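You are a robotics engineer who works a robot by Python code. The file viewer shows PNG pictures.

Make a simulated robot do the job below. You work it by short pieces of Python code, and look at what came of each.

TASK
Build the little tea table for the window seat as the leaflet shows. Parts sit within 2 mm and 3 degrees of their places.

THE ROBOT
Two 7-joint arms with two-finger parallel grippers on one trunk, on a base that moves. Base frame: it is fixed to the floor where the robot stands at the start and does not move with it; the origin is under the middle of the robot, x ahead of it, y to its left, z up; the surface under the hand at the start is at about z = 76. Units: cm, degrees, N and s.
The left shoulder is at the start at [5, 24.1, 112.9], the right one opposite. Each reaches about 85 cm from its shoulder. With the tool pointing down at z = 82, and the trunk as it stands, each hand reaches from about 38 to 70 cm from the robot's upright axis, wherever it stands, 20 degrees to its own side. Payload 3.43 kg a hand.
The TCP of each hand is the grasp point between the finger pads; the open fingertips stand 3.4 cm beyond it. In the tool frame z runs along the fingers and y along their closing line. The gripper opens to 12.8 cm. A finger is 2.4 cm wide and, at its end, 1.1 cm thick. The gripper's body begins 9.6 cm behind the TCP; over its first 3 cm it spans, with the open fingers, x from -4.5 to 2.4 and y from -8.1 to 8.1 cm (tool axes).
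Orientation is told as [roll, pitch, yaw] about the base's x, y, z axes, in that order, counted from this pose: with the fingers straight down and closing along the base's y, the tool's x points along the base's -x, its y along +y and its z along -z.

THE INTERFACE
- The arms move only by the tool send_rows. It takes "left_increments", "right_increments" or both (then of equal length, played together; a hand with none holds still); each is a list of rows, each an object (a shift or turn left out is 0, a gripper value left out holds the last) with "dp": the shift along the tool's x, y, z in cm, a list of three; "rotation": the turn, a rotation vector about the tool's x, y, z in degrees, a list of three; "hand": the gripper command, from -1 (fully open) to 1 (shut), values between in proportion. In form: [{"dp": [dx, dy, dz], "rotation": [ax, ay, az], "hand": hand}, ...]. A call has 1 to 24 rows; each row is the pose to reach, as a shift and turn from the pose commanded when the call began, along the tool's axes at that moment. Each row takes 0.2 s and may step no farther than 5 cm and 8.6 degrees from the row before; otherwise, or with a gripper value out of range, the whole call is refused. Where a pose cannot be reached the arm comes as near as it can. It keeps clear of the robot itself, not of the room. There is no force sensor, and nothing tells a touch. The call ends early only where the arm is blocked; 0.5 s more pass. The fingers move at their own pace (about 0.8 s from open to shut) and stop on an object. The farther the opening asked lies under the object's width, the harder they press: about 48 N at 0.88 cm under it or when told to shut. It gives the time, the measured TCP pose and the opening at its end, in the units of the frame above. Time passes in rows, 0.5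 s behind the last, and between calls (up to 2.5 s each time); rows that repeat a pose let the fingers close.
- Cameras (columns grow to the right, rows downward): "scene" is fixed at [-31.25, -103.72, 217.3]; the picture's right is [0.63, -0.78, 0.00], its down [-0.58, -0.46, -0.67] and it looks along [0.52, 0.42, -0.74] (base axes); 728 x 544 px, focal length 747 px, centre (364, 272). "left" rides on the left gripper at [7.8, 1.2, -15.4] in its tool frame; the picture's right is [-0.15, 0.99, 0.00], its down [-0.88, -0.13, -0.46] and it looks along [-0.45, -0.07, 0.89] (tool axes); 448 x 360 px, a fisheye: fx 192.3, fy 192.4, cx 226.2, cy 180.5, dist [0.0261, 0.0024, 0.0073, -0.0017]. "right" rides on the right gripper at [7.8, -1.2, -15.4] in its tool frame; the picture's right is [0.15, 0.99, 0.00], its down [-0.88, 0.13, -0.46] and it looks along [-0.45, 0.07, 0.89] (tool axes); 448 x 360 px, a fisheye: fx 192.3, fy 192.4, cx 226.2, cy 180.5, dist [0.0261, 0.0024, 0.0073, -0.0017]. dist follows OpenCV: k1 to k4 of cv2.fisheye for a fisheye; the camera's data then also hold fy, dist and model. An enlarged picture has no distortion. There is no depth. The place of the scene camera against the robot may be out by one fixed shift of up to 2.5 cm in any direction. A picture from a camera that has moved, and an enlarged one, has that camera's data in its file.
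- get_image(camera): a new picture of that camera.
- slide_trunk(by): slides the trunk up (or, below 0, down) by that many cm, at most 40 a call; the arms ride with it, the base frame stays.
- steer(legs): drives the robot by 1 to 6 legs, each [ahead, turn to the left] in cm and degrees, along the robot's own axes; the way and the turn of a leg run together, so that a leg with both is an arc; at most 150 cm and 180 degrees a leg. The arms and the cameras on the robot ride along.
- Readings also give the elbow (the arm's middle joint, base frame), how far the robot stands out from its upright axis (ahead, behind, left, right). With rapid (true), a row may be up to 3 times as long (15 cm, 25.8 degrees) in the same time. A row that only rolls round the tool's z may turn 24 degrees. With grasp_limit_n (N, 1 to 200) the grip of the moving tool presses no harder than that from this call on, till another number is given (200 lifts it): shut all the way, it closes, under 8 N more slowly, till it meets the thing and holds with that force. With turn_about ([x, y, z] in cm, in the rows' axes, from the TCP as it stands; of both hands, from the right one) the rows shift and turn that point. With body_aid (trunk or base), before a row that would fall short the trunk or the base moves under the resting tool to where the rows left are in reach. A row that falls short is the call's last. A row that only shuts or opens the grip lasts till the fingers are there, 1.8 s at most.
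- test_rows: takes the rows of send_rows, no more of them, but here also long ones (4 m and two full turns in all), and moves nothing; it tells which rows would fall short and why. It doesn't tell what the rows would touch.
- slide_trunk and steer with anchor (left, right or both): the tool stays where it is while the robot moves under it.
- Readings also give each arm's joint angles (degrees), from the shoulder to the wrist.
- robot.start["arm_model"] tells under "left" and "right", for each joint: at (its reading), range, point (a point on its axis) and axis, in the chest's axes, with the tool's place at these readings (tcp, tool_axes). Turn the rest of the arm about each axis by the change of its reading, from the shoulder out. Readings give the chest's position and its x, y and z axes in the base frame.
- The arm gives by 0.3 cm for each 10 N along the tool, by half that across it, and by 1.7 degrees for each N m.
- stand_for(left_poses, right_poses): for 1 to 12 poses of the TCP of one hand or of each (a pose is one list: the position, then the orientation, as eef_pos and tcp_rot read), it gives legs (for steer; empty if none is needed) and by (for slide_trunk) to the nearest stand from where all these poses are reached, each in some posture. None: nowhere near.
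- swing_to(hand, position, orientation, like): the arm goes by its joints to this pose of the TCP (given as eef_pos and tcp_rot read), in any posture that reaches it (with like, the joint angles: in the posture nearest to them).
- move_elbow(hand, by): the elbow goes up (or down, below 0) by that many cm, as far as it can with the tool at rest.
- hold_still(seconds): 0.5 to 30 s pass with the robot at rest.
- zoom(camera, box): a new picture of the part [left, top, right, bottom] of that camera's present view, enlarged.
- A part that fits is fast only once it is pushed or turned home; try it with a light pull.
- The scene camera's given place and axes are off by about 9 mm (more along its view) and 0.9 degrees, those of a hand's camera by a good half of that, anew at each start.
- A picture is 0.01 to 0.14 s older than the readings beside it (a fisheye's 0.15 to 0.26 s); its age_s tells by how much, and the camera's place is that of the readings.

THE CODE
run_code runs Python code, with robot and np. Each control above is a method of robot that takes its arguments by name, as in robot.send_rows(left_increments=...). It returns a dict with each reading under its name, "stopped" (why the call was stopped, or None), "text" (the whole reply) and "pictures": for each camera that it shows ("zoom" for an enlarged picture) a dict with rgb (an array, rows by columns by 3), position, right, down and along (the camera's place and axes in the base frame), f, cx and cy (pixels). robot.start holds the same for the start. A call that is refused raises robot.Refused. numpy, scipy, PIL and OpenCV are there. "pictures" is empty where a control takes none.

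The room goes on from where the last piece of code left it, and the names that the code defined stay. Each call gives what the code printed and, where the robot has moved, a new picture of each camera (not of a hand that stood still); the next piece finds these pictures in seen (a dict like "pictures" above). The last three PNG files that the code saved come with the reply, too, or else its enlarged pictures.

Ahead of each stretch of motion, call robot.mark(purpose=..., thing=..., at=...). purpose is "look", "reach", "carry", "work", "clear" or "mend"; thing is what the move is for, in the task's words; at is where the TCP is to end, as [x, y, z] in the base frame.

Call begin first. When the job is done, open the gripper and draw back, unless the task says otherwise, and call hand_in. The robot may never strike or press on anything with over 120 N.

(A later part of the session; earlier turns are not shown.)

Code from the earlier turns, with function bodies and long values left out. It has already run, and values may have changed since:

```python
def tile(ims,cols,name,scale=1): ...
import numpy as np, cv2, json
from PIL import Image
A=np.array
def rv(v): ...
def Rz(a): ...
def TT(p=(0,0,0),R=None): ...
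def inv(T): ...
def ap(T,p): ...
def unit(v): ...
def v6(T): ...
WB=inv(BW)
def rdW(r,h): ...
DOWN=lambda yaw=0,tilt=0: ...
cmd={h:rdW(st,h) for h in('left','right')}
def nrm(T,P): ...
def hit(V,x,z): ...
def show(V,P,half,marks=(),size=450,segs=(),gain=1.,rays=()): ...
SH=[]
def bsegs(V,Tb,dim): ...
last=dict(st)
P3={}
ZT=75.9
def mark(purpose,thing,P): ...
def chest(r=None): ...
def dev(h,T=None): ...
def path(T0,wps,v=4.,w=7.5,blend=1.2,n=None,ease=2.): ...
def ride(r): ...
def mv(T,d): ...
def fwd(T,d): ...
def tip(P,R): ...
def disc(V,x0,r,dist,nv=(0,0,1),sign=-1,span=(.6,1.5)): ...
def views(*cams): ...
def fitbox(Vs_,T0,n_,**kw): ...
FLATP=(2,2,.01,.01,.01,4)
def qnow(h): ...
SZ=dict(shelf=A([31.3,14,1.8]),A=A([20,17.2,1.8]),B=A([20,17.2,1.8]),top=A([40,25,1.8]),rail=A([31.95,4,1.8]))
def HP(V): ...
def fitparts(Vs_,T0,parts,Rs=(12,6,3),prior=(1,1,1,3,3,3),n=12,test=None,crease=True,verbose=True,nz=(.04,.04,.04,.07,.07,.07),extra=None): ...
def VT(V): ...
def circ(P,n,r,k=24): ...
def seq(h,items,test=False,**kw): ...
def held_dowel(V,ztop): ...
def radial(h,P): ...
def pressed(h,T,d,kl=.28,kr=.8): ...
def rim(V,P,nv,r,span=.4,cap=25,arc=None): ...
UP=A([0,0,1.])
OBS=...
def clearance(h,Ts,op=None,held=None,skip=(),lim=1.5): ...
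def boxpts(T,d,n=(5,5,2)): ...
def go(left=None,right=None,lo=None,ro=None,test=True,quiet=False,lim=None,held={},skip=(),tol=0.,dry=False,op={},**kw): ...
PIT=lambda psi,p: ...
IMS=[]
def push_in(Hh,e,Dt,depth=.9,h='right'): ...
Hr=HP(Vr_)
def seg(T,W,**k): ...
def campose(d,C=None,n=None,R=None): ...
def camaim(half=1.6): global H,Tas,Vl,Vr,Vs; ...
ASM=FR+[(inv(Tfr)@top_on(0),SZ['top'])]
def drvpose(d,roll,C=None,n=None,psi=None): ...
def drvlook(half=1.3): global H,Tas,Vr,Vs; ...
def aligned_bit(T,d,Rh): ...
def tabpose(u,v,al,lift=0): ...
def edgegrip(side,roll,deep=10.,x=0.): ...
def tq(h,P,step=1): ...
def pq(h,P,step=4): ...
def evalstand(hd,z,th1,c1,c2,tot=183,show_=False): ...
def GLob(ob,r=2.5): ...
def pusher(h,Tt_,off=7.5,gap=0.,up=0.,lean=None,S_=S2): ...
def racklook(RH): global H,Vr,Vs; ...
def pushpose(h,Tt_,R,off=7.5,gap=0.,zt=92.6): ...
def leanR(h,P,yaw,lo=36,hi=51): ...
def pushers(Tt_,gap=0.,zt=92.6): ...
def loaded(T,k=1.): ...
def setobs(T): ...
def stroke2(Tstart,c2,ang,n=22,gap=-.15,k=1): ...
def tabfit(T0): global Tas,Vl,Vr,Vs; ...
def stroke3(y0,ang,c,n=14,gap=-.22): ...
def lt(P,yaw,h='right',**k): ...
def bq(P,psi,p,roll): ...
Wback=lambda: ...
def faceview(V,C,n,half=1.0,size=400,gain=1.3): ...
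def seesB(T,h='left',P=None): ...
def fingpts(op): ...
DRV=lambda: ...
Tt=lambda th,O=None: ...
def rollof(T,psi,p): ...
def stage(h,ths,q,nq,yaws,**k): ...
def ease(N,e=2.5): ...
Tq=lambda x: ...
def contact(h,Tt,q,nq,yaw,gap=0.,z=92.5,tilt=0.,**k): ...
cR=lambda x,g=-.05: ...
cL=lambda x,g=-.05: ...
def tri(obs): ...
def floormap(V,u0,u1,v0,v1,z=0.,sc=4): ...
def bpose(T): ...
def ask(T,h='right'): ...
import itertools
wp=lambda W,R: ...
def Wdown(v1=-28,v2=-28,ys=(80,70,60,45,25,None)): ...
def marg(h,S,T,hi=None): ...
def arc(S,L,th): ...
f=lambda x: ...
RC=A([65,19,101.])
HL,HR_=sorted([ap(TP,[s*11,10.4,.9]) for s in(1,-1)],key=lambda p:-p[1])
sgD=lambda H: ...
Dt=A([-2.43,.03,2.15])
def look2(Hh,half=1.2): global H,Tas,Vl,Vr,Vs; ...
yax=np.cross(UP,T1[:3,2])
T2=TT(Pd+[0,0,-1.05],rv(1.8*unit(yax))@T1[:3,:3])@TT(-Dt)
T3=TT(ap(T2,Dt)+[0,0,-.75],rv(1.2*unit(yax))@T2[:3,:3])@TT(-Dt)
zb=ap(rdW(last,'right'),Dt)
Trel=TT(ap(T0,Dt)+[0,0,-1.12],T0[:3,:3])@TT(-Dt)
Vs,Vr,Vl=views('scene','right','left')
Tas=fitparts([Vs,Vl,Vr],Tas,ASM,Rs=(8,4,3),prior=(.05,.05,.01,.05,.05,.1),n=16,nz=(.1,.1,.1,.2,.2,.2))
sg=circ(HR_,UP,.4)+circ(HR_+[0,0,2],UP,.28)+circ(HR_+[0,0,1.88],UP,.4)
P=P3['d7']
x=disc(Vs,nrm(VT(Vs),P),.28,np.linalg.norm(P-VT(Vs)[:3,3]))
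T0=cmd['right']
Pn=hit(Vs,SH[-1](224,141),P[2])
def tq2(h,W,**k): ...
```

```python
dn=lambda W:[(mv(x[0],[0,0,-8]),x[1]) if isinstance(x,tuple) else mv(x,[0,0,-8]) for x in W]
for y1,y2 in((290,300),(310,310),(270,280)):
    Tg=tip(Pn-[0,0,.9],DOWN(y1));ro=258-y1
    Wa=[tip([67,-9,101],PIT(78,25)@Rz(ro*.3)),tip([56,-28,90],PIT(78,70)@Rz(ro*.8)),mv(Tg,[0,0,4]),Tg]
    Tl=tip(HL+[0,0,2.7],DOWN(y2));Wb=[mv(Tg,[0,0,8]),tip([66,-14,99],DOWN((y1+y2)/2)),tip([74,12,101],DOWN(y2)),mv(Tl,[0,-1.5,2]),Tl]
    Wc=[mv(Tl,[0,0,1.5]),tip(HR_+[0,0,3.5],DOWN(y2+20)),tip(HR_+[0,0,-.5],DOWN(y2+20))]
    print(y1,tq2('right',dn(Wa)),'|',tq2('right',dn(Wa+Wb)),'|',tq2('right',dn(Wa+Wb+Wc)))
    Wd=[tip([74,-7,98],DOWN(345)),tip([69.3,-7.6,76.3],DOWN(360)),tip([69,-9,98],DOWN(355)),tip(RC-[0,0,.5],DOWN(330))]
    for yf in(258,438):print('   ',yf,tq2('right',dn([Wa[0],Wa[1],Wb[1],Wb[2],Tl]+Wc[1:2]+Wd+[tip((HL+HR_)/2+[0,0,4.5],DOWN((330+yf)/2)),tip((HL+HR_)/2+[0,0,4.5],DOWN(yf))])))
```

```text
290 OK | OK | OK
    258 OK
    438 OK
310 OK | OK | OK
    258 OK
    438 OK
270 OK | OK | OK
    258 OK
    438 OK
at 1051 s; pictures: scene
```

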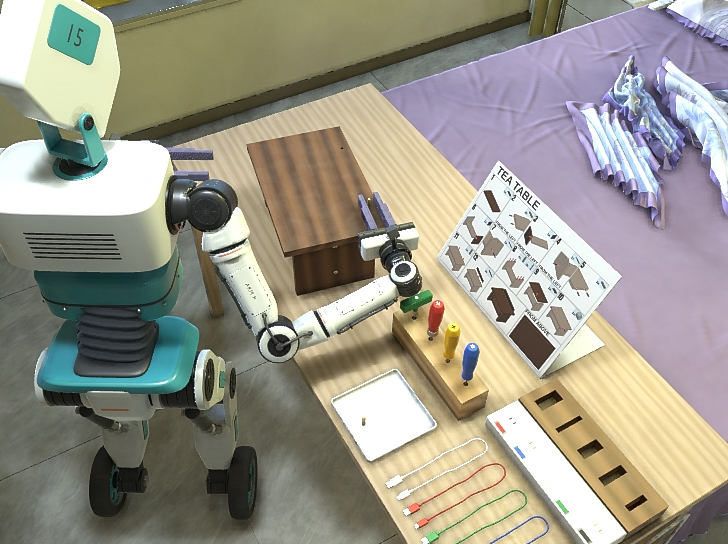

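```python
y1=290;Tg=tip(Pn-[0,0,.9],DOWN(y1));ro=258-y1
mark('reach','dowel',Tg)
ride(robot.slide_trunk(by=7.8))
Wa=[tip([67,-9,101],PIT(78,25)@Rz(ro*.3)),tip([56,-28,90],PIT(78,70)@Rz(ro*.8)),mv(Tg,[0,0,4.5]),(mv(Tg,[0,0,2.]),1.5)]
go(right=Wa,ro=[(.3,1.7)],hold=2,w=8,skip=(('wrist','drivers'),))
print(ap(WB,last['right_elbow']))
Vs,Vr=views('scene','right');H=HP(Vr);print(ap(inv(H),Pn))
tile([show(Vr,Pn,1.6,size=500,gain=1.3,segs=circ(Pn,UP,.28)+circ(Pn-[0,0,3],UP,.28)),show(Vs,HR_+[0,0,1],1.6,size=500,segs=circ(HR_,UP,.4)+circ(HR_+[0,0,1.8],UP,.28))],2,'b.png')
```

```text
chest [ 16.13   8.75 122.65   0.     0.    59.1 ]
L t 1052.6 tip [ 48.55  28.49 108.72] dev [-0.09 -0.04 -0.04  0.06  0.29  0.1 ] cam  op 6.58 q [66, 33, -92, 118, -146, -4, 31]
R t 1052.6 tip [ 77.7    5.21 104.18] dev [ 0.02 -0.17 -0.02  0.05  0.3  -0.54] cam  op 2.63 q [-29, 20, 77, 97, 123, -83, 106]
R t 1056.5 tip [ 52.43 -37.43  80.48] dev [-0.29  0.04 -0.01  0.15  0.16 -0.4 ] cam  op 1.68 q [-56, -2, 93, 98, 57, -95, 42]
[ 26.74 -21.84 105.84]
[-0.1   0.19  4.45]
at 1057 s; pictures: scene, right, left, b.png
```

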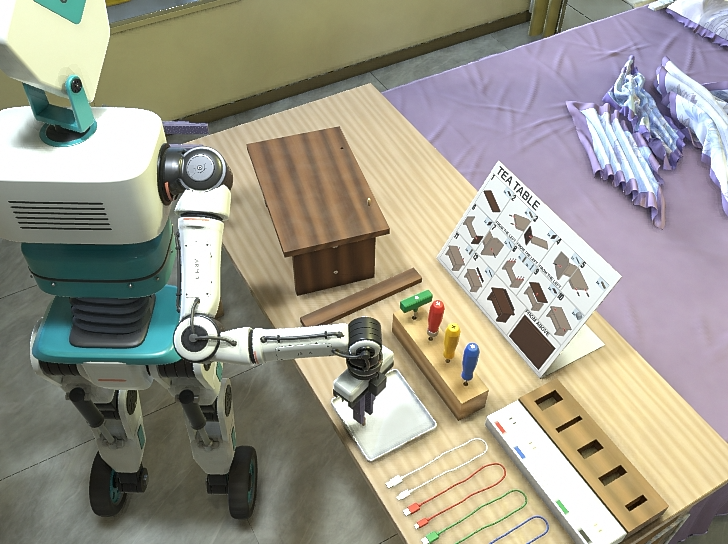

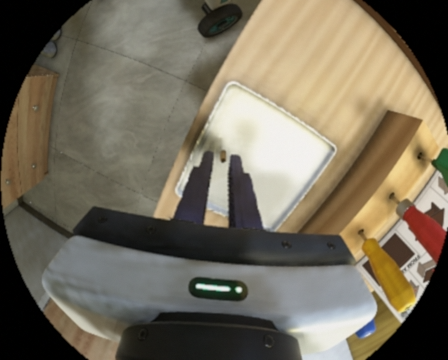

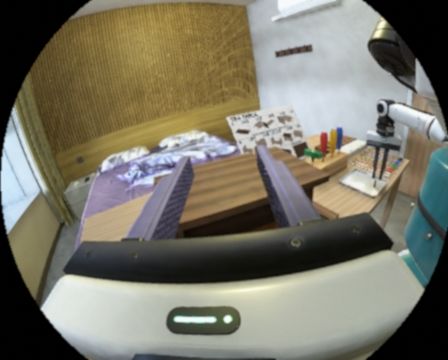

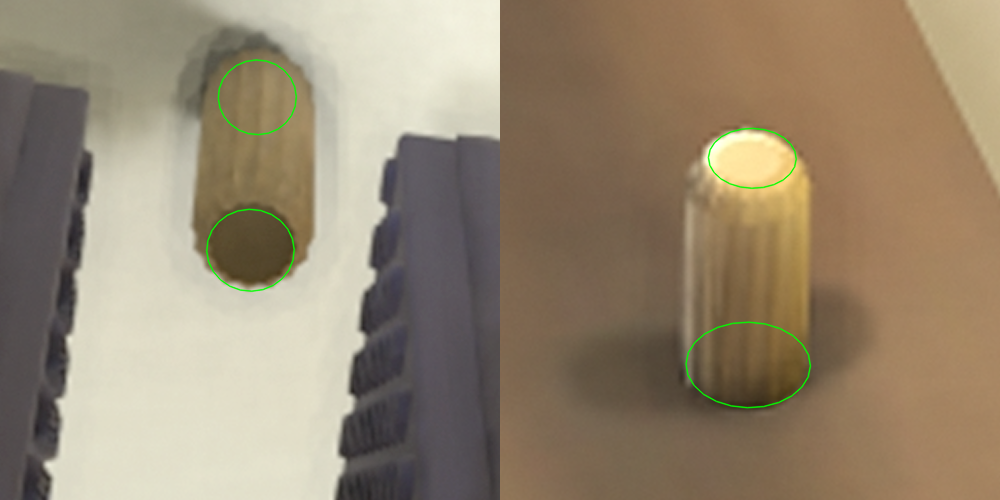

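```python
q=ap(inv(H),hit(Vr,SH[0](253,246),Pn[2]));print(q)
T=cmd['right']@TT((q[0],q[1],0));Tg=fwd(T,q[2]-2.1)
seq('right',[(fwd(T,.4),1,None),(Tg,3,None),(None,1,None),(None,3,0)])
assert .5<last['right_opening']<.8
V,=views('right');H=HP(V);q=ap(inv(H),Pn);dx=held_dowel(V,q[2]);print(q,dx);Dt=A([dx-.02,.015,q[2]+3.])
IMS.clear();IMS.append(show(V,ap(H,[0,0,3.3]),1.5,size=330,segs=circ(ap(H,[dx,0,q[2]]),H[:3,2],.28),gain=1.8))
y2=300;R=DOWN(y2);Th=TT(HL+[0,0,.7]-R@Dt,R)
W=[(mv(cmd['right'],[0,0,3]),2.5),mv(cmd['right'],[1,1,9]),tip([64,-15,99],DOWN(295)),tip([74,12,101],DOWN(y2)),mv(Th,[-.5,-1.5,2.2]),(Th,1.2)]
OBS['dR']=(TT(HR_+[0,0,.9]),A([.8,.8,1.8]))
go(right=W,held={'right':[Dt]},hold=3,dry=True)
tile(IMS,1,'b.png')
```

```text
[-0.07  0.2   4.45]
R t 1058.6 tip [ 52.64 -37.42  78.13] dev [-0.3   0.24  0.12  0.15  0.16 -0.4 ] cam  op 0.62 q [-55, -2, 91, 96, 55, -93, 42]
[-0.15 -0.05  2.24] -0.10999999999999976
near right {'held/top': (0.7, 23, 27)}
28 rows ['every row is in reach']
at 1059 s; pictures: scene, right, b.png
```

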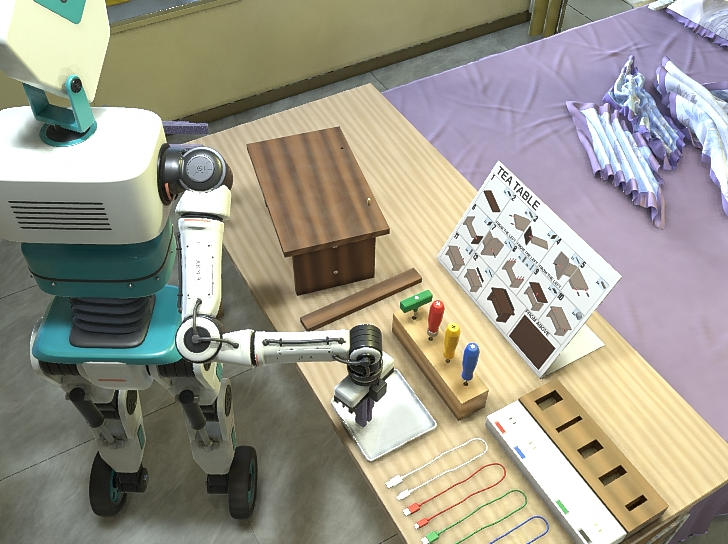

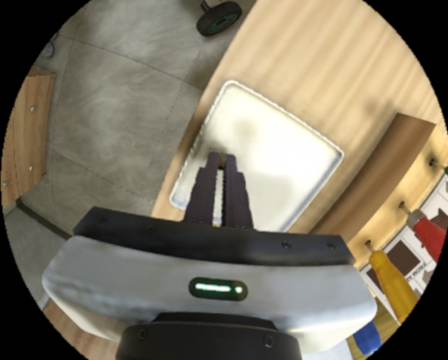

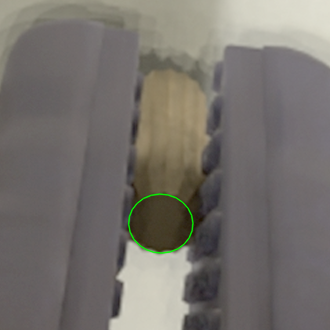

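```python
mark('carry','dowel',mv(Th,[0,0,-1.9]))
go(right=W,held={'right':[Dt]},hold=3,v=4.5)
def look3(Hh,half=1.3):
    global Vs,Vr,Vl,H,Tas,Hr
    Vs,Vr,Vl=views('scene','right','left')
    Tas=fitparts([Vs,Vl,Vr],Tas,ASM,Rs=(8,4,3),prior=(.05,.05,.01,.05,.05,.1),n=16,nz=(.1,.1,.1,.2,.2,.2),verbose=False);H=Hr=HP(Vr)
    Pr=rim(Vr,Hh,UP,.4,span=.35);e=Pr-ap(H,Dt);print('hole from tip',e,'score',round(float(rim.sc),2),'hole',Pr-Hh,'dev',dev('right',H))
    sg=circ(ap(H,Dt-[0,0,.15]),H[:3,2],.4)
    tile([show(Vr,Hh+[0,0,.5],half,size=500,gain=1.6,segs=sg+circ(Pr,UP,.4))]+[show(V,Hh+[0,0,.5],half,size=500,gain=1.3,segs=sg+circ(Hh,UP,.4)+[(Hh,Hh+[0,0,2])]) for V in(Vs,Vl)],3,'b.png');return e
e=look3(HL)
```

```text
near right {'held/top': (0.7, 21, 25)}
Traceback (most recent call last):
  File "code410", line 2, in <module>
    go(right=W,held={'right':[Dt]},hold=3,v=4.5)
    ~~^^^^^^^^^^^^^^^^^^^^^^^^^^^^^^^^^^^^^^^^^^
RuntimeError: ['right hand would fall short: row 9 (row 9: joint 1, 6 at its end (1 is at the shoulder); short by 2.2 cm and 1.0 degrees; another posture of the arm reaches the last pose; with body_aid the robot looks for a place from which the rows are in reach)']
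at 1059 s; pictures: scene
```

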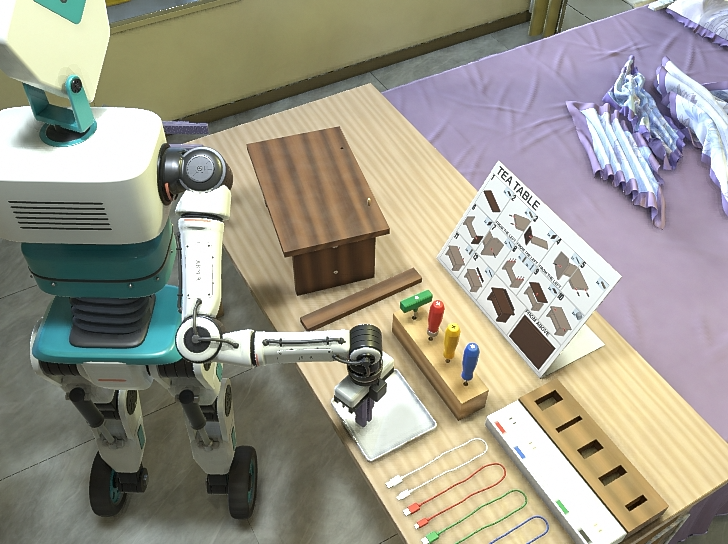

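```python
def lo_(P,y,a):
    e=radial('right',P);return tip(P,rv(a*unit(np.cross([0,0,-1],e)))@DOWN(y))
W=[(mv(cmd['right'],[0,0,3]),2.5),lo_([56,-33,85],291,5),lo_([65,-14,95],295,14),lo_([70,-5,100],297,14),lo_([76,13,101],y2,7),mv(Th,[-.5,-1.5,2.2]),(Th,1.2)]
for v in(4,4.5):go(right=W,held={'right':[Dt]},hold=3,v=v,dry=True)
go(right=W,held={'right':[Dt]},hold=3,v=4.5)
def look3(Hh,half=1.3):
    global Vs,Vr,Vl,H,Tas,Hr
    Vs,Vr,Vl=views('scene','right','left')
    Tas=fitparts([Vs,Vl,Vr],Tas,ASM,Rs=(8,4,3),prior=(.05,.05,.01,.05,.05,.1),n=16,nz=(.1,.1,.1,.2,.2,.2),verbose=False);H=Hr=HP(Vr)
    Pr=rim(Vr,Hh,UP,.4,span=.35);e=Pr-ap(H,Dt);print('hole from tip',e,'score',round(float(rim.sc),2),'hole',Pr-Hh,'dev',dev('right',H))
    sg=circ(ap(H,Dt-[0,0,.15]),H[:3,2],.4)
    tile([show(Vr,Hh+[0,0,.5],half,size=500,gain=1.6,segs=sg+circ(Pr,UP,.4))]+[show(V,Hh+[0,0,.5],half,size=500,gain=1.3,segs=sg+circ(Hh,UP,.4)+[(Hh,Hh+[0,0,2])]) for V in(Vs,Vl)],3,'b.png');return e
e=look3(HL)
```

```text
near right {'held/top': (0.7, 22, 26)}
27 rows ['every row is in reach']
near right {'held/top': (0.7, 20, 24)}
25 rows ['every row is in reach']
near right {'held/top': (0.7, 20, 24)}
R t 1064.1 tip [81.97 25.35 97.66] dev [ 0.26 -0.06  0.05  0.19 -0.12 -0.4 ] cam  op 0.62 q [-54, 118, 41, 80, 109, -77, 128]
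hole from tip [-0.28  0.29 -0.9 ] score 0.59 hole [-0.02  0.02  0.  ] dev [ 0.26 -0.27  0.2  -0.02 -0.04 -0.42]
at 1064 s; pictures: scene, right, b.png
```

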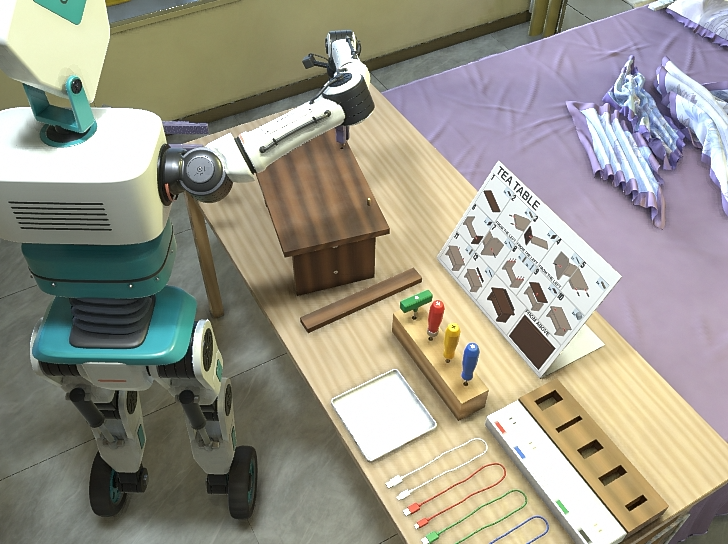

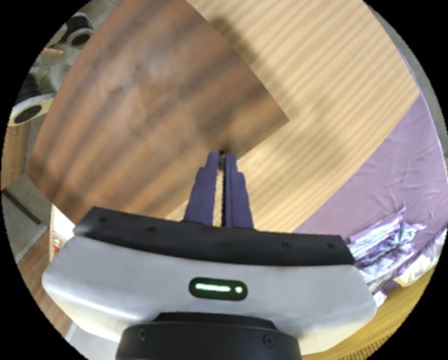

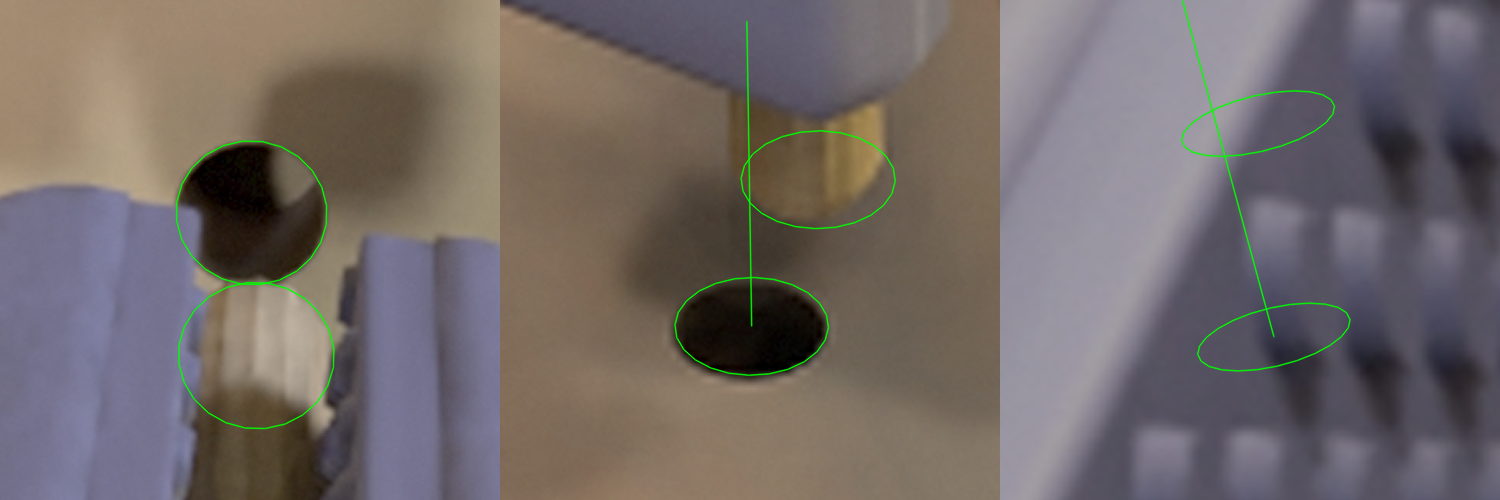

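```python
seq('right',[(mv(cmd['right'],[.85*e[0],.85*e[1],e[2]+.33]),2,None),(None,2,None)],quiet=True);e=look3(HL)
```

```text
hole from tip [ 0.02  0.   -0.32] score 0.19 hole [-0.01  0.    0.  ] dev [ 0.21 -0.24  0.2  -0.06 -0.02 -0.45]
at 1065 s; pictures: scene, right, b.png
```

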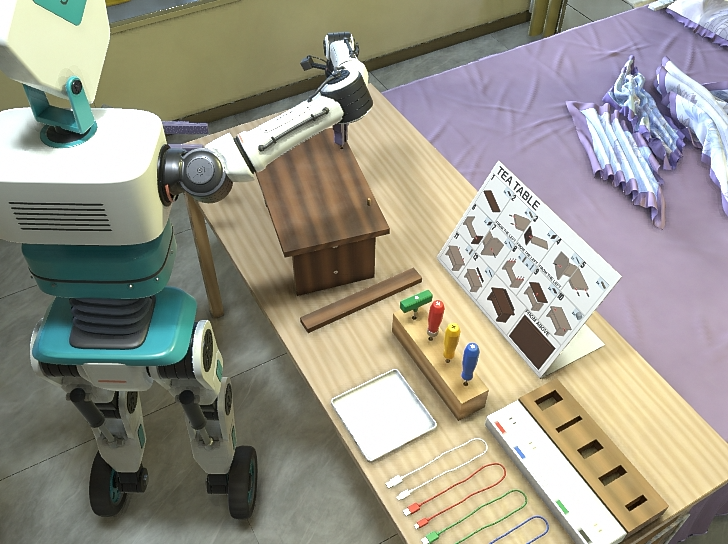

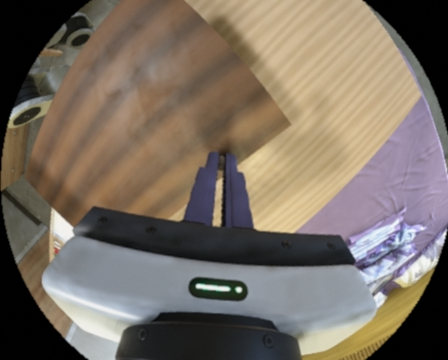

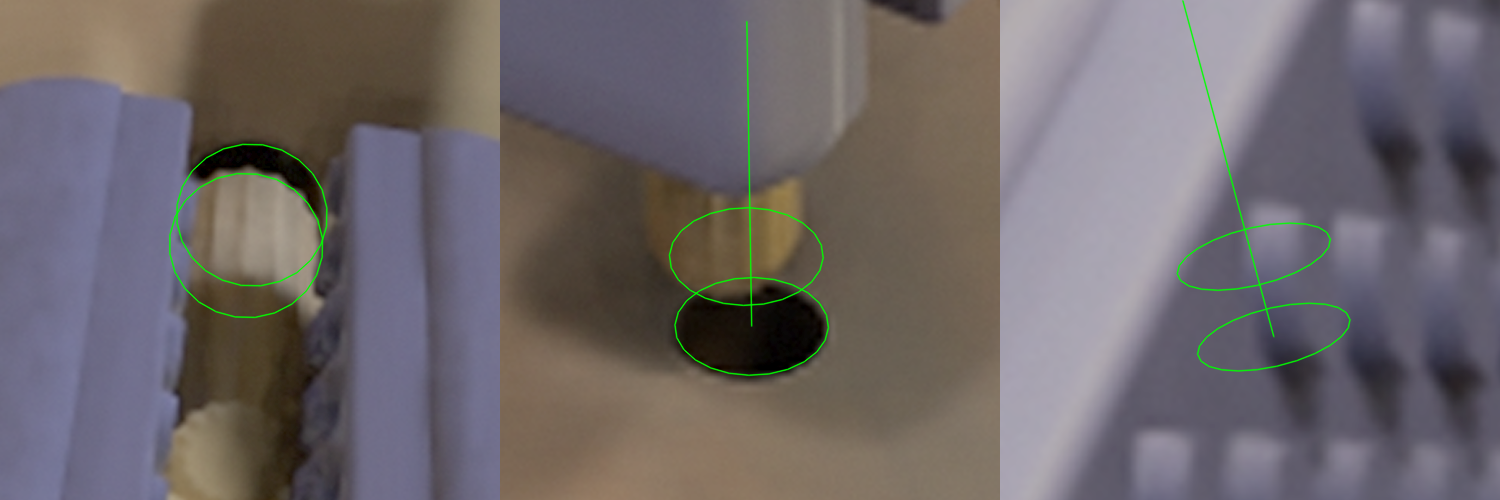

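```python
IMS.clear();e=e+[.06,-.08,-.05]
T0,dz=push_in(HL,e,Dt,depth=1.0)
Vs,=views('scene');tile(IMS+[show(Vs,HL+[0,0,.5],1.3,size=330,segs=circ(HL,UP,.4))],2,'b.png')
```

```text
entered: give 0.26
at 1067 s; pictures: scene, right, left, b.png
```

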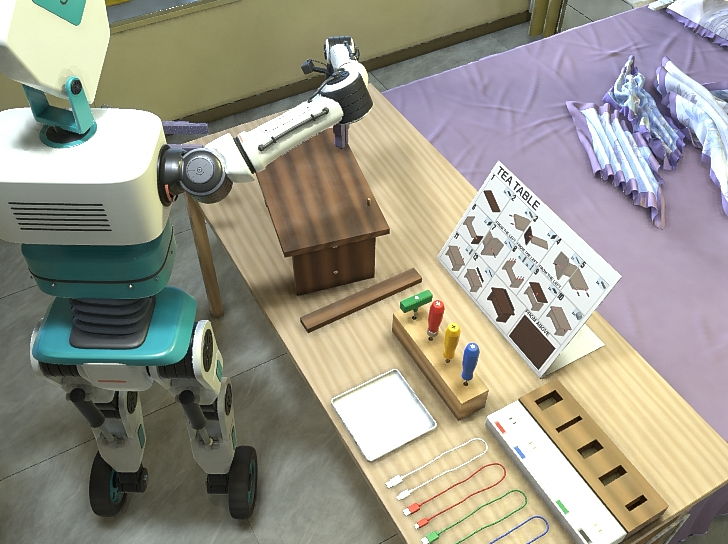

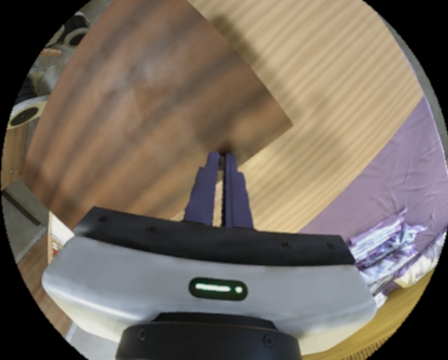

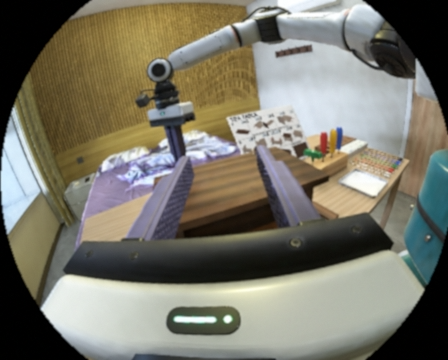

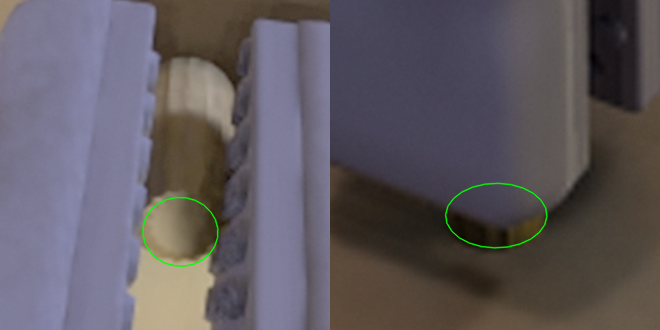

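```python
Tin=mv(T0,[0,0,-1.1]);R=T0[:3,:3];P=ap(T0,Dt);ab=lambda z:tip(P+[0,0,z],R)
seq('right',[(pressed('right',Tin,.8,kl=.1,kr=.5),3,None),(Tin,2,None),(None,2,1.6)],quiet=True)
assert last['right_opening']>1.3
seq('right',[(ab(2.8),2,None),(None,2,0),(ab(2.05),1,None),(pressed('right',ab(1.75),2.2,kl=.14,kr=.7),6,None),(None,1,None)])
Vs,Vr,Vl=views('scene','right','left')
T_=fitparts([Vs,Vl,Vr],Tas,ASM,Rs=(8,4,3),prior=(.2,.2,.01,.2,.2,.3),n=16,nz=(.1,.1,.1,.2,.2,.2));H=HP(Vr);print('fingertips from hole',ap(H,[0,0,3.4])-HL,'give',dev('right',H))
tile([show(V,HL+[0,0,1],1.6,size=450,gain=1.4,segs=circ(HL,UP,.4)+circ(HL+[0,0,1.8],UP,.28)) for V in(Vs,Vl)],2,'b.png')
```

```text
R t 1071.8 tip [81.61 25.27 94.42] dev [ 0.43  0.02  2.33  0.45 -1.17 -0.3 ] cam  op 0.0 q [-53, 122, 34, 78, 115, -72, 126]
fit [('scene', 99), ('left', 40), ('right', 42)] in 160 med 0.29 pos [69.6  16.62 81.55] d [ 0.01  0.02  0.    0.03 -0.03 -0.  ] sd [0.01 0.01 0.01 0.03 0.03 0.02] [-0.03 -0.07  0.06  0.04  0.27 -0.08] [-0.19 -0.14 -0.13 -0.14  0.2   0.03]
fingertips from hole [ 0.06 -0.14  1.77] give [ 0.43 -0.22  2.47  0.72 -1.2  -0.35]
at 1072 s; pictures: scene, right, left, b.png
```

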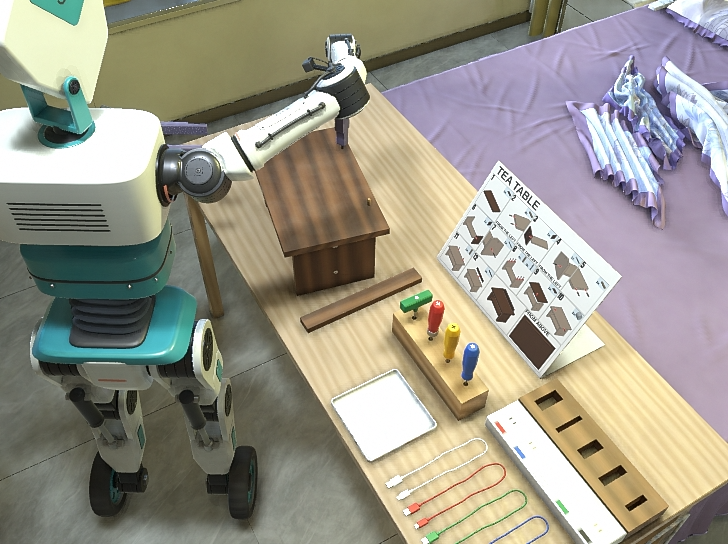

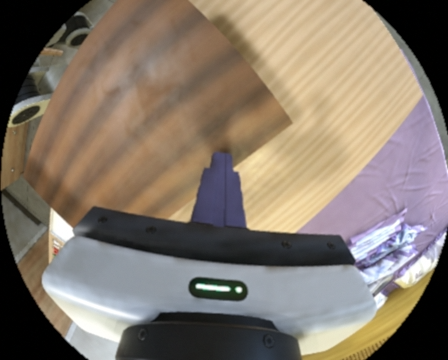

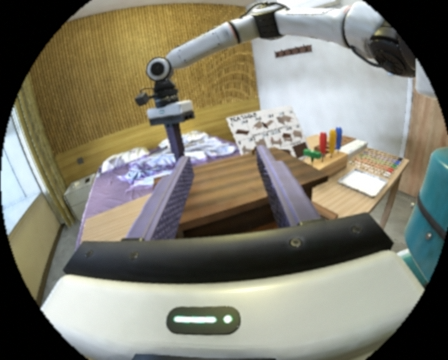

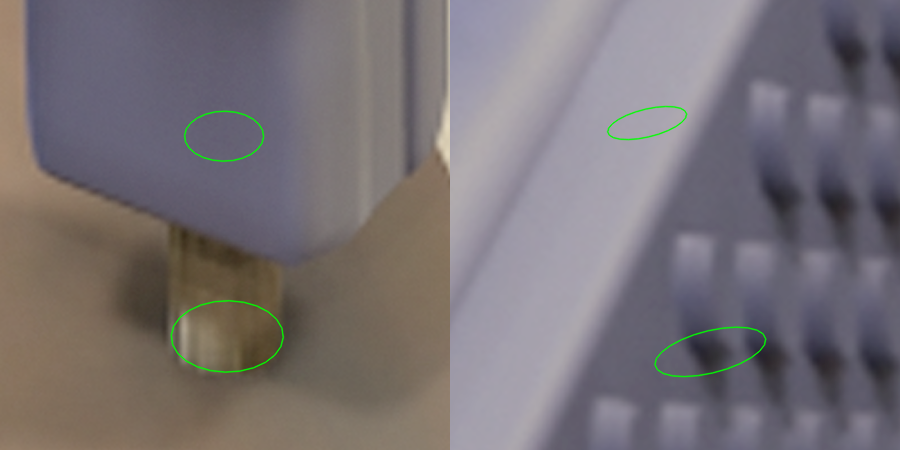

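```python
Tr=fitbox([Vs],OBS['rail'][0],'rail',Rs=(12,6,3),prior=FLATP);OBS['rail']=(Tr,SZ['rail']);print(v6(Tr),Tr[:3,:3])
OBS['dL']=(TT(HL+[0,0,.9]),A([.8,.8,1.8]))
yr=np.degrees(np.arctan2(Tr[1,0],Tr[0,0]));yr=(yr+90)%180-90;xr=Rz(yr)@[1,0,0];yv=Rz(yr)@[0,1,0];print(yr)
def railgrip(s,la,ls,yaw):
    R=rv(ls*xr)@rv(-la*yv)@DOWN(yr+yaw);low=1.16*abs(np.sin(np.radians(la)))+3.9*abs(np.sin(np.radians(ls)))
    return tip(Tr[:3,3]*[1,1,0]+s*xr+[0,0,ZT+.25+low],R)
for yaw in(0,180):
  for s,la,ls in((0,0,0),(0,30,0),(0,40,0),(0,50,0),(-3,35,0),(-3,45,0),(-5,30,0),(-5,40,0),(-3,35,4),(-5,20,5)):
    T=railgrip(s,la,ls,yaw);print(yaw,s,la,ls,T[:3,2],marg('right',chest(),T),{k:v[0] for k,v in clearance('right',[T],op=5.6,lim=2.5,skip=('rail','table')).items()})
```

```text
fit [('scene', 46)] in 46 med 0.35 pos [69.32 -7.65 76.84] d [ 0.    0.   -0.    0.   -0.   -0.03] sd [0.01 0.01 0.01 0.01 0.01 0.04]
[69.32 -7.65 76.84 -0.    0.    0.3 ] [[ 1.   -0.01  0.  ]
 [ 0.01  1.    0.  ]
 [-0.   -0.    1.  ]]
0.3042896360685745
0 0 0 0 [ 0.  0. -1.] 31 {'finger/B': 1.68, 'body/B': -0.32, 'body/top': -0.56, 'wrist/top': 1.44}
0 0 30 0 [ 0.5   0.   -0.87] 13 {'finger/B': 2.15, 'body/B': 1.14, 'body/top': -0.57, 'wrist/top': 1.88}
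0 0 40 0 [ 0.64  0.   -0.77] 14 {'finger/B': 2.29, 'body/B': 1.59, 'body/top': 0.76, 'wrist/top': 1.84}
0 0 50 0 [ 0.77  0.   -0.64] 13 {'finger/B': 2.43, 'body/B': 1.99}
0 -3 35 0 [ 0.57  0.   -0.82] 10 {'body/B': 2.01, 'body/top': 0.12}
0 -3 45 0 [ 0.71  0.   -0.71] 10 {'body/B': 2.44, 'body/top': 1.76}
0 -5 30 0 [ 0.5   0.   -0.87] 8 {'body/B': 2.21, 'body/top': 0.23}
0 -5 40 0 [ 0.64  0.   -0.77] 5 {'body/top': 1.13}
0 -3 35 4 [ 0.57  0.06 -0.82] 11 {'body/top': 1.26}
0 -5 20 5 [ 0.34  0.08 -0.94] 11 {'body/top': 0.81}
180 0 0 0 [ 0.  0. -1.] 31 {'finger/B': 1.68, 'body/B': -0.32, 'body/top': -0.55, 'cam/B': 1.84, 'cam/top': -0.44, 'wrist/top': 1.44}
180 0 30 0 [ 0.5   0.   -0.87] 13 {'finger/B': 2.15, 'body/B': 1.14, 'body/top': -0.57, 'cam/top': 1.2, 'wrist/top': 1.88}
180 0 40 0 [ 0.64  0.   -0.77] 14 {'finger/B': 2.29, 'body/B': 1.59, 'body/top': 0.76, 'cam/top': 1.59, 'wrist/top': 1.84}
180 0 50 0 [ 0.77  0.   -0.64] 17 {'finger/B': 2.43, 'body/B': 1.99, 'cam/top': 2.2}
180 -3 35 0 [ 0.57  0.   -0.82] 10 {'body/B': 2.01, 'body/top': 0.12, 'cam/top': 1.96}
180 -3 45 0 [ 0.71  0.   -0.71] 13 {'body/B': 2.44, 'body/top': 1.76}
180 -5 30 0 [ 0.5   0.   -0.87] 8 {'body/B': 2.21, 'body/top': 0.23, 'cam/top': 2.08}
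180 -5 40 0 [ 0.64  0.   -0.77] 5 {'body/top': 1.13}
180 -3 35 4 [ 0.57  0.06 -0.82] 11 {'body/top': 1.26}
180 -5 20 5 [ 0.34  0.08 -0.94] 11 {'body/top': 0.81}
at 1072 s; pictures: none, as the robot has not moved
```

```python
for s,la,ls in itertools.product((-7,-9,-10.5),(0,10,20),(4,6)):
    T=railgrip(s,la,ls,0);c=clearance('right',[T],op=5.4,lim=3,skip=('rail','table'))
    print(s,la,ls,marg('right',chest(),T),marg('right',chest(),T,True),{k:v[0] for k,v in c.items()})
print(qnow('right'))
Vr,=views('right');H=HP(Vr)
Image.fromarray(show(Vs,ap(H,[0,0,-13]),12,size=600,segs=bsegs(Vs,H@TT((0,0,-12.3)),[4.8,12.6,5.4]))).save('b.png')
Vl,=views('left');Image.fromarray(show(Vl,ap(H,[0,0,-13]),12,size=600,segs=bsegs(Vl,H@TT((0,0,-12.3)),[4.8,12.6,5.4]))).save('c.png')
```

```text
-7 0 4 19 19 {'body/B': 2.08, 'body/top': 0.12}
-7 0 6 20 20 {'body/B': 2.54, 'body/top': 0.54}
-7 10 4 12 12 {'body/B': 2.59, 'body/top': 0.51}
-7 10 6 13 13 {'body/top': 0.88}
-7 20 4 8 8 {'body/top': 1.01}
-7 20 6 9 9 {'body/top': 1.44}
-9 0 4 16 16 {'body/B': 2.51, 'body/top': 0.35}
-9 0 6 17 17 {'body/B': 2.97, 'body/top': 0.84}
-9 10 4 10 10 {'body/top': 0.84}
-9 10 6 10 10 {'body/top': 1.3}
-9 20 4 6 6 {'body/top': 1.4}
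-9 20 6 7 7 {'body/top': 1.87}
-10.5 0 4 14 14 {'body/B': 2.83, 'body/top': 0.66}
-10.5 0 6 14 14 {'body/top': 1.12}
-10.5 10 4 8 8 {'body/top': 1.13}
-10.5 10 6 9 9 {'body/top': 1.62}
-10.5 20 4 5 5 {'body/top': 1.7}
-10.5 20 6 5 5 {'body/top': 2.18}
[-53.1 122.   33.5  77.9 114.6 -72.5 125.8]
at 1072 s; pictures: b.png, c.png
```

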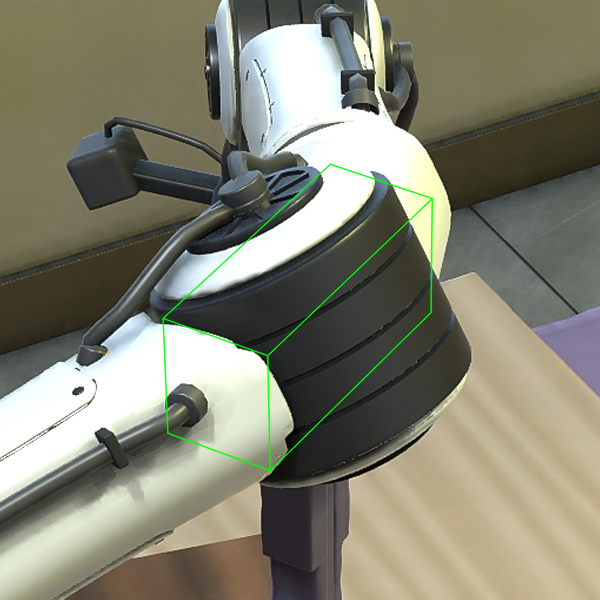

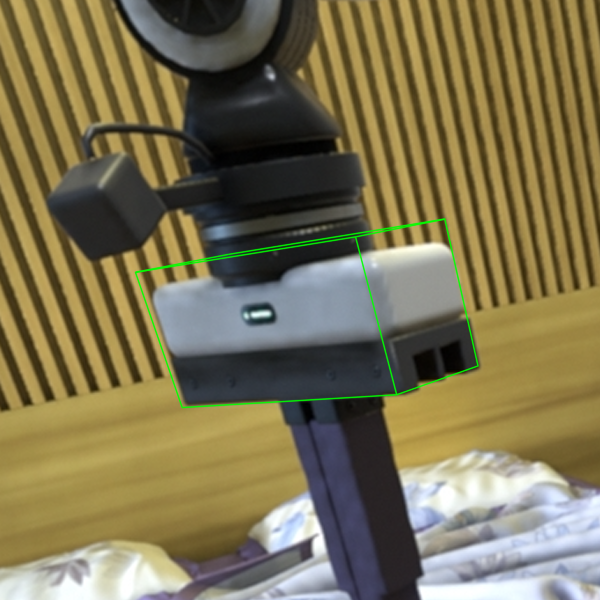

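```python
Tg=railgrip(-9.5,0,7,0);T1=ab(4.5)
W=[(ab(2.4),1.5),(T1,3),tip([70,6,100],DOWN(335)),tip([62,-10,97],Tg[:3,:3]),fwd(Tg,-6),(fwd(Tg,-2.3),2)]
go(right=W,ro=[(.3,5.6)],dry=True,skip=('dL',),v=4.5)
GR=inv(Tg)@TT(Tr[:3,3],Rz(yr));RC=A([68,17.5,101.]);RP=-30.;dR=Rz(RP)@[1,0,0]
Th=TT(RC,Rz(RP))@inv(GR);rp=boxpts(GR,SZ['rail'],(17,3,2))
Wb=[(mv(Tg,[0,-1,2]),1.5),mv(Tg,[0,-5,9]),mv(Tg,[1,-5,21]),TT([70,3,102],Rz(-15))@inv(GR),Th]
Pb=path(Tg,Wb);print(clearance('right',Pb[1:],op=4,held=rp,skip=('rail',),lim=2.5))
Tm=tip(RC+[0,0,-.3],DOWN(330));print(tq2('right',W+[Tg]+Wb),tq2('right',W+[Tg]+Wb+[Tm,tip((HL+HR_)/2+[0,0,4.5],DOWN(290)),tip((HL+HR_)/2+[0,0,4.5],DOWN(258))]),tq2('right',W+[Tg]+Wb+[Tm,tip((HL+HR_)/2+[0,0,4.5],DOWN(380)),tip((HL+HR_)/2+[0,0,4.5],DOWN(438))]))
L0=tip(RC-13.2*dR,PIT(RP,0));print(tq2('left',[fwd(L0,-5),L0,L0@TT((0,0,0),Rz(-90))]))
```

```text
near right {'finger/rail': (1.38, 16, 17), 'body/top': (1.12, 15, 17)}
18 rows ['every row is in reach']
{'finger/table': (1.69, 0, 17), 'body/top': (1.73, 0, 17), 'held/table': (1.31, 0, 17)}
t: row 20, 21, 22, 23, 24 (row 20: joint 4 at its end (1 is at the shoulder); short by 5.7 cm and 4.0 degrees; another postu t: row 15, 16, 17, 18 (row 15: joint 4 at its end (1 is at the shoulder); short by 2.0 cm and 2.0 degrees; another posture o t: row 14, 15, 16 (row 14: joint 4 at its end (1 is at the shoulder); short by 4.2 cm and 3.0 degrees; another posture of th
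OK
at 1072 s; pictures: scene
```

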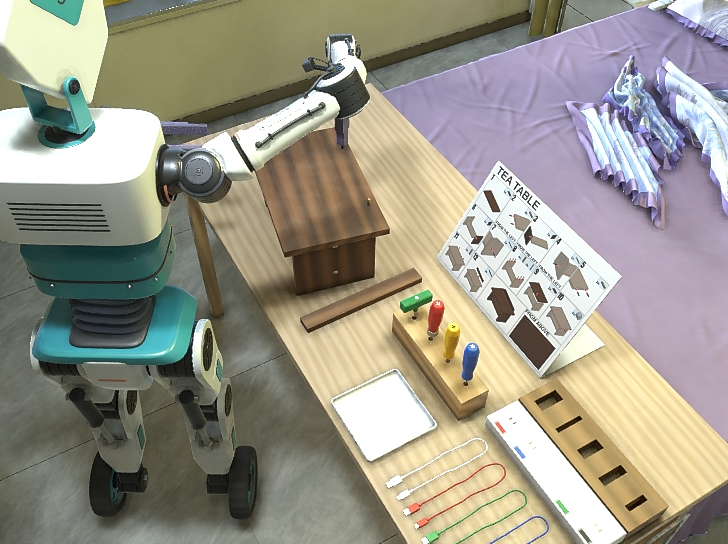

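```python
RC=A([70.,18,101.]);Th=TT(RC,Rz(RP))@inv(GR)
Wb=[(mv(Tg,[0,-1,2]),1.5),mv(Tg,[1,-5,9]),mv(Tg,[5,-6,21]),TT([78,1,101.5],Rz(-12))@inv(GR),TT([76,11,101.5],Rz(-22))@inv(GR),Th]
Pb=path(Tg,Wb);print(clearance('right',Pb[1:],op=4,held=rp,skip=('rail',),lim=3))
Tm=tip(RC+[0,0,-.3],DOWN(330));print(tq2('right',W+[Tg]+Wb),tq2('right',W+[Tg]+Wb+[Tm,tip((HL+HR_)/2+[0,0,4.5],DOWN(290)),tip((HL+HR_)/2+[0,0,4.5],DOWN(258))]),tq2('right',W+[Tg]+Wb+[Tm,tip((HL+HR_)/2+[0,0,4.5],DOWN(380)),tip((HL+HR_)/2+[0,0,4.5],DOWN(438))]))
L0=tip(RC-13.2*dR,PIT(RP,0));print(tq2('left',[fwd(L0,-5),L0,L0@TT((0,0,0),Rz(-90))]))
Pa=path(rdW(last,'right'),W,v=4.5);print(clearance('right',Pa[2:],op=5.6,lim=2.5,skip=('rail',)))
```

```text
{'finger/table': (1.7, 0, 18), 'body/top': (1.74, 0, 18), 'held/table': (1.32, 0, 18)}
OK OK OK
OK
{'body/top': (1.12, 14, 16)}
at 1072 s; pictures: scene
```

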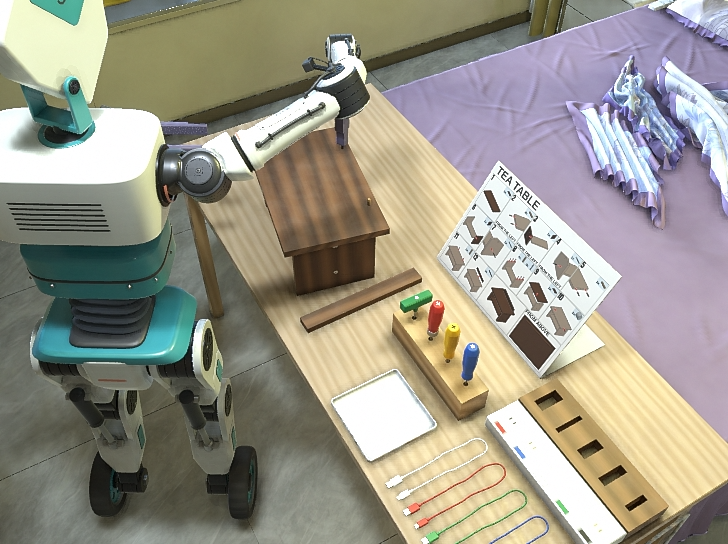

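```python
W=[(ab(2.4),1.5),(T1,3),tip([73,6,100],DOWN(335)),tip([64,-12,96],Tg[:3,:3]),mv(fwd(Tg,-7),[0,-.7,0]),(fwd(Tg,-2.3),2)]
mark('reach','rail',Tg)
go(right=W,ro=[(.3,5.6)],skip=('dL',),v=4.5,hold=2)
Vs,Vr=views('scene','right')
Tr=fitbox([Vs,Vr],Tr,'rail',Rs=(8,4,3),prior=(.1,.1,.01,.01,.01,.3),nz=(.1,.1,.1,.2,.2,.2));H=HP(Vr);print(dev('right',H),ap(WB,last['right_elbow']))
tile([show(Vr,ap(Tg,[0,0,2]),6,size=500,segs=bsegs(Vr,Tr,SZ['rail'])),show(Vs,HL+[0,0,1],1.6,size=500,segs=circ(HL,UP,.4)+circ(HL+[0,0,1.8],UP,.28))],2,'b.png')
```

```text
near right {'finger/rail': (1.38, 16, 19), 'body/top': (1.18, 15, 19)}
R t 1075.9 tip [59.82 -7.98 78.96] dev [-0.03  0.06  0.    0.1   0.1  -0.5 ] cam  op 5.6 q [-54, 8, 58, 130, 53, -93, 26]
fit [('scene', 42), ('right', 27)] in 64 med 0.34 pos [69.32 -7.65 76.84] d [-0.   -0.    0.    0.    0.    0.01] sd [0.01 0.01 0.01 0.01 0.01 0.04] [-0.04  0.02  0.15  0.09 -0.15  0.08]
[ 0.05  0.09 -0.18  0.05 -0.09 -0.61] [ 31.97 -22.76 103.91]
at 1076 s; pictures: scene, right, left, b.png
```

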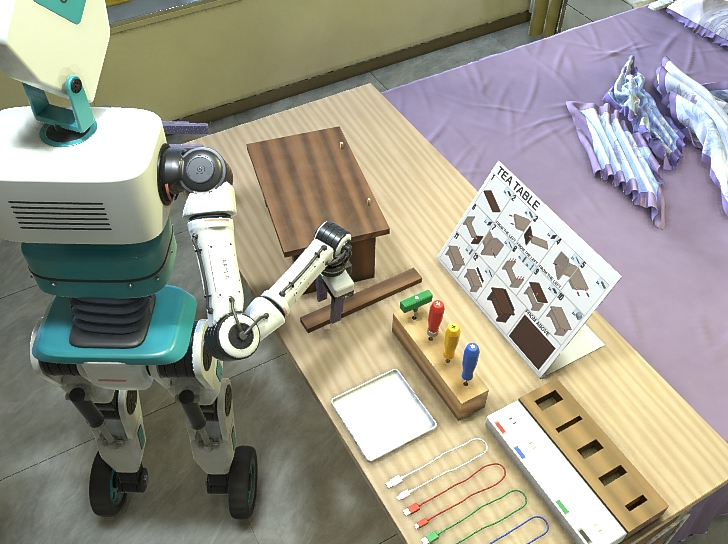

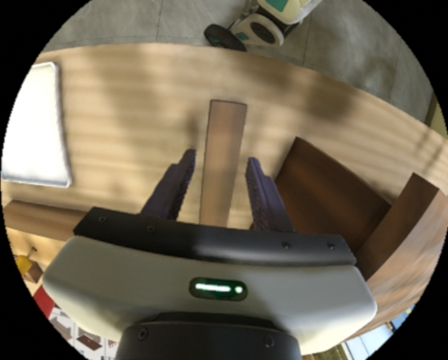

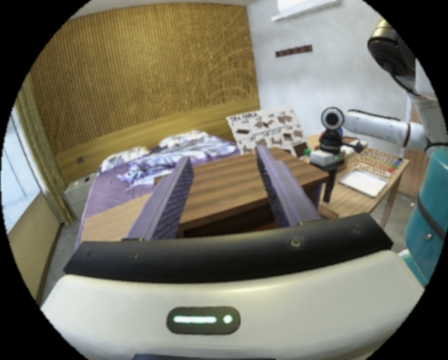

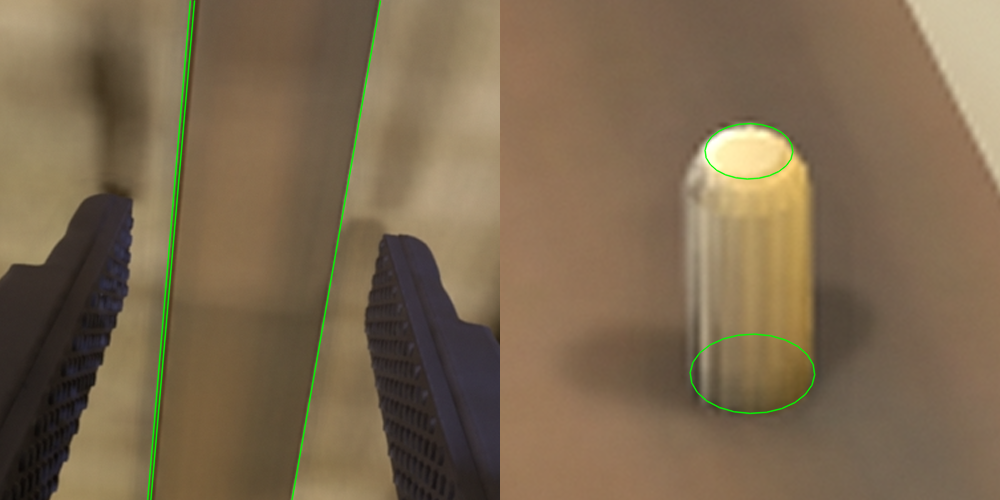

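```python
Tg2=TT(Tg[:3,3]+[0,-.12,.03],Rz(.5)@Tg[:3,:3])
seq('right',[(Tg2,4,None),(None,1,None),(None,3,0)])
assert 3.6<last['right_opening']<4.5
mark('carry','rail',TT((HL+HR_)/2+[0,0,5.2]))
Wb=[(mv(Tg2,[0,-1,2]),1.5),mv(Tg,[1,-5,9]),mv(Tg,[5,-6,21]),TT([78,0,101.5],Rz(-8))@inv(GR)]
go(right=Wb,held={'right':rp},skip=('rail','table'),hold=1)
Vs,Vr,Vl=views('scene','right','left');H=HP(Vr)
Trl=fitbox([Vs,Vr,Vl],H@GR,'rail',Rs=(25,12,6,3),prior=(.5,.5,.5,5,2,2),nz=(.1,.1,.1,.2,.2,.2));H=HP(Vr);print(v6(Trl),v6(inv(GR)@inv(H)@Trl))
hs=[ap(Trl,[s*11,2,0]) for s in(-1,1)]
tile([show(Vl,Trl[:3,3],14,size=600,segs=bsegs(Vl,Trl,SZ['rail']))]+[show(Vl,p,2,size=600,gain=1.5,segs=circ(p,Trl[:3,1],.4)) for p in hs],3,'b.png')
```

```text
R t 1078.1 tip [59.82 -7.82 76.71] dev [-0.03  0.15 -0.13  0.1   0.   -0.5 ] cam  op 4.02 q [-52, 7, 54, 128, 50, -90, 25]
R t 1081.2 tip [ 68.59   1.32 101.34] dev [ 0.15  0.02  0.12  0.14  0.28 -0.5 ] cam  op 4.02 q [-59, 54, 86, 130, 92, -111, 73]
fit [('scene', 36), ('right', 21), ('left', 35)] in 88 med 0.42 pos [ 78.06  -0.01 101.55] d [-0.06  0.04  0.01 -0.08 -0.15  0.16] sd [0.03 0.05 0.05 0.19 0.09 0.08] [ 0.01 -0.01 -0.16 -0.   -0.09 -0.04] [-0.03 -0.06 -0.05 -0.05  0.14  0.19]
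[ 78.06  -0.01 101.55   0.13   0.09  -8.37] [-0.06  0.06 -0.16 -0.06 -0.06  0.13]
at 1081 s; pictures: scene, right, left, b.png
```

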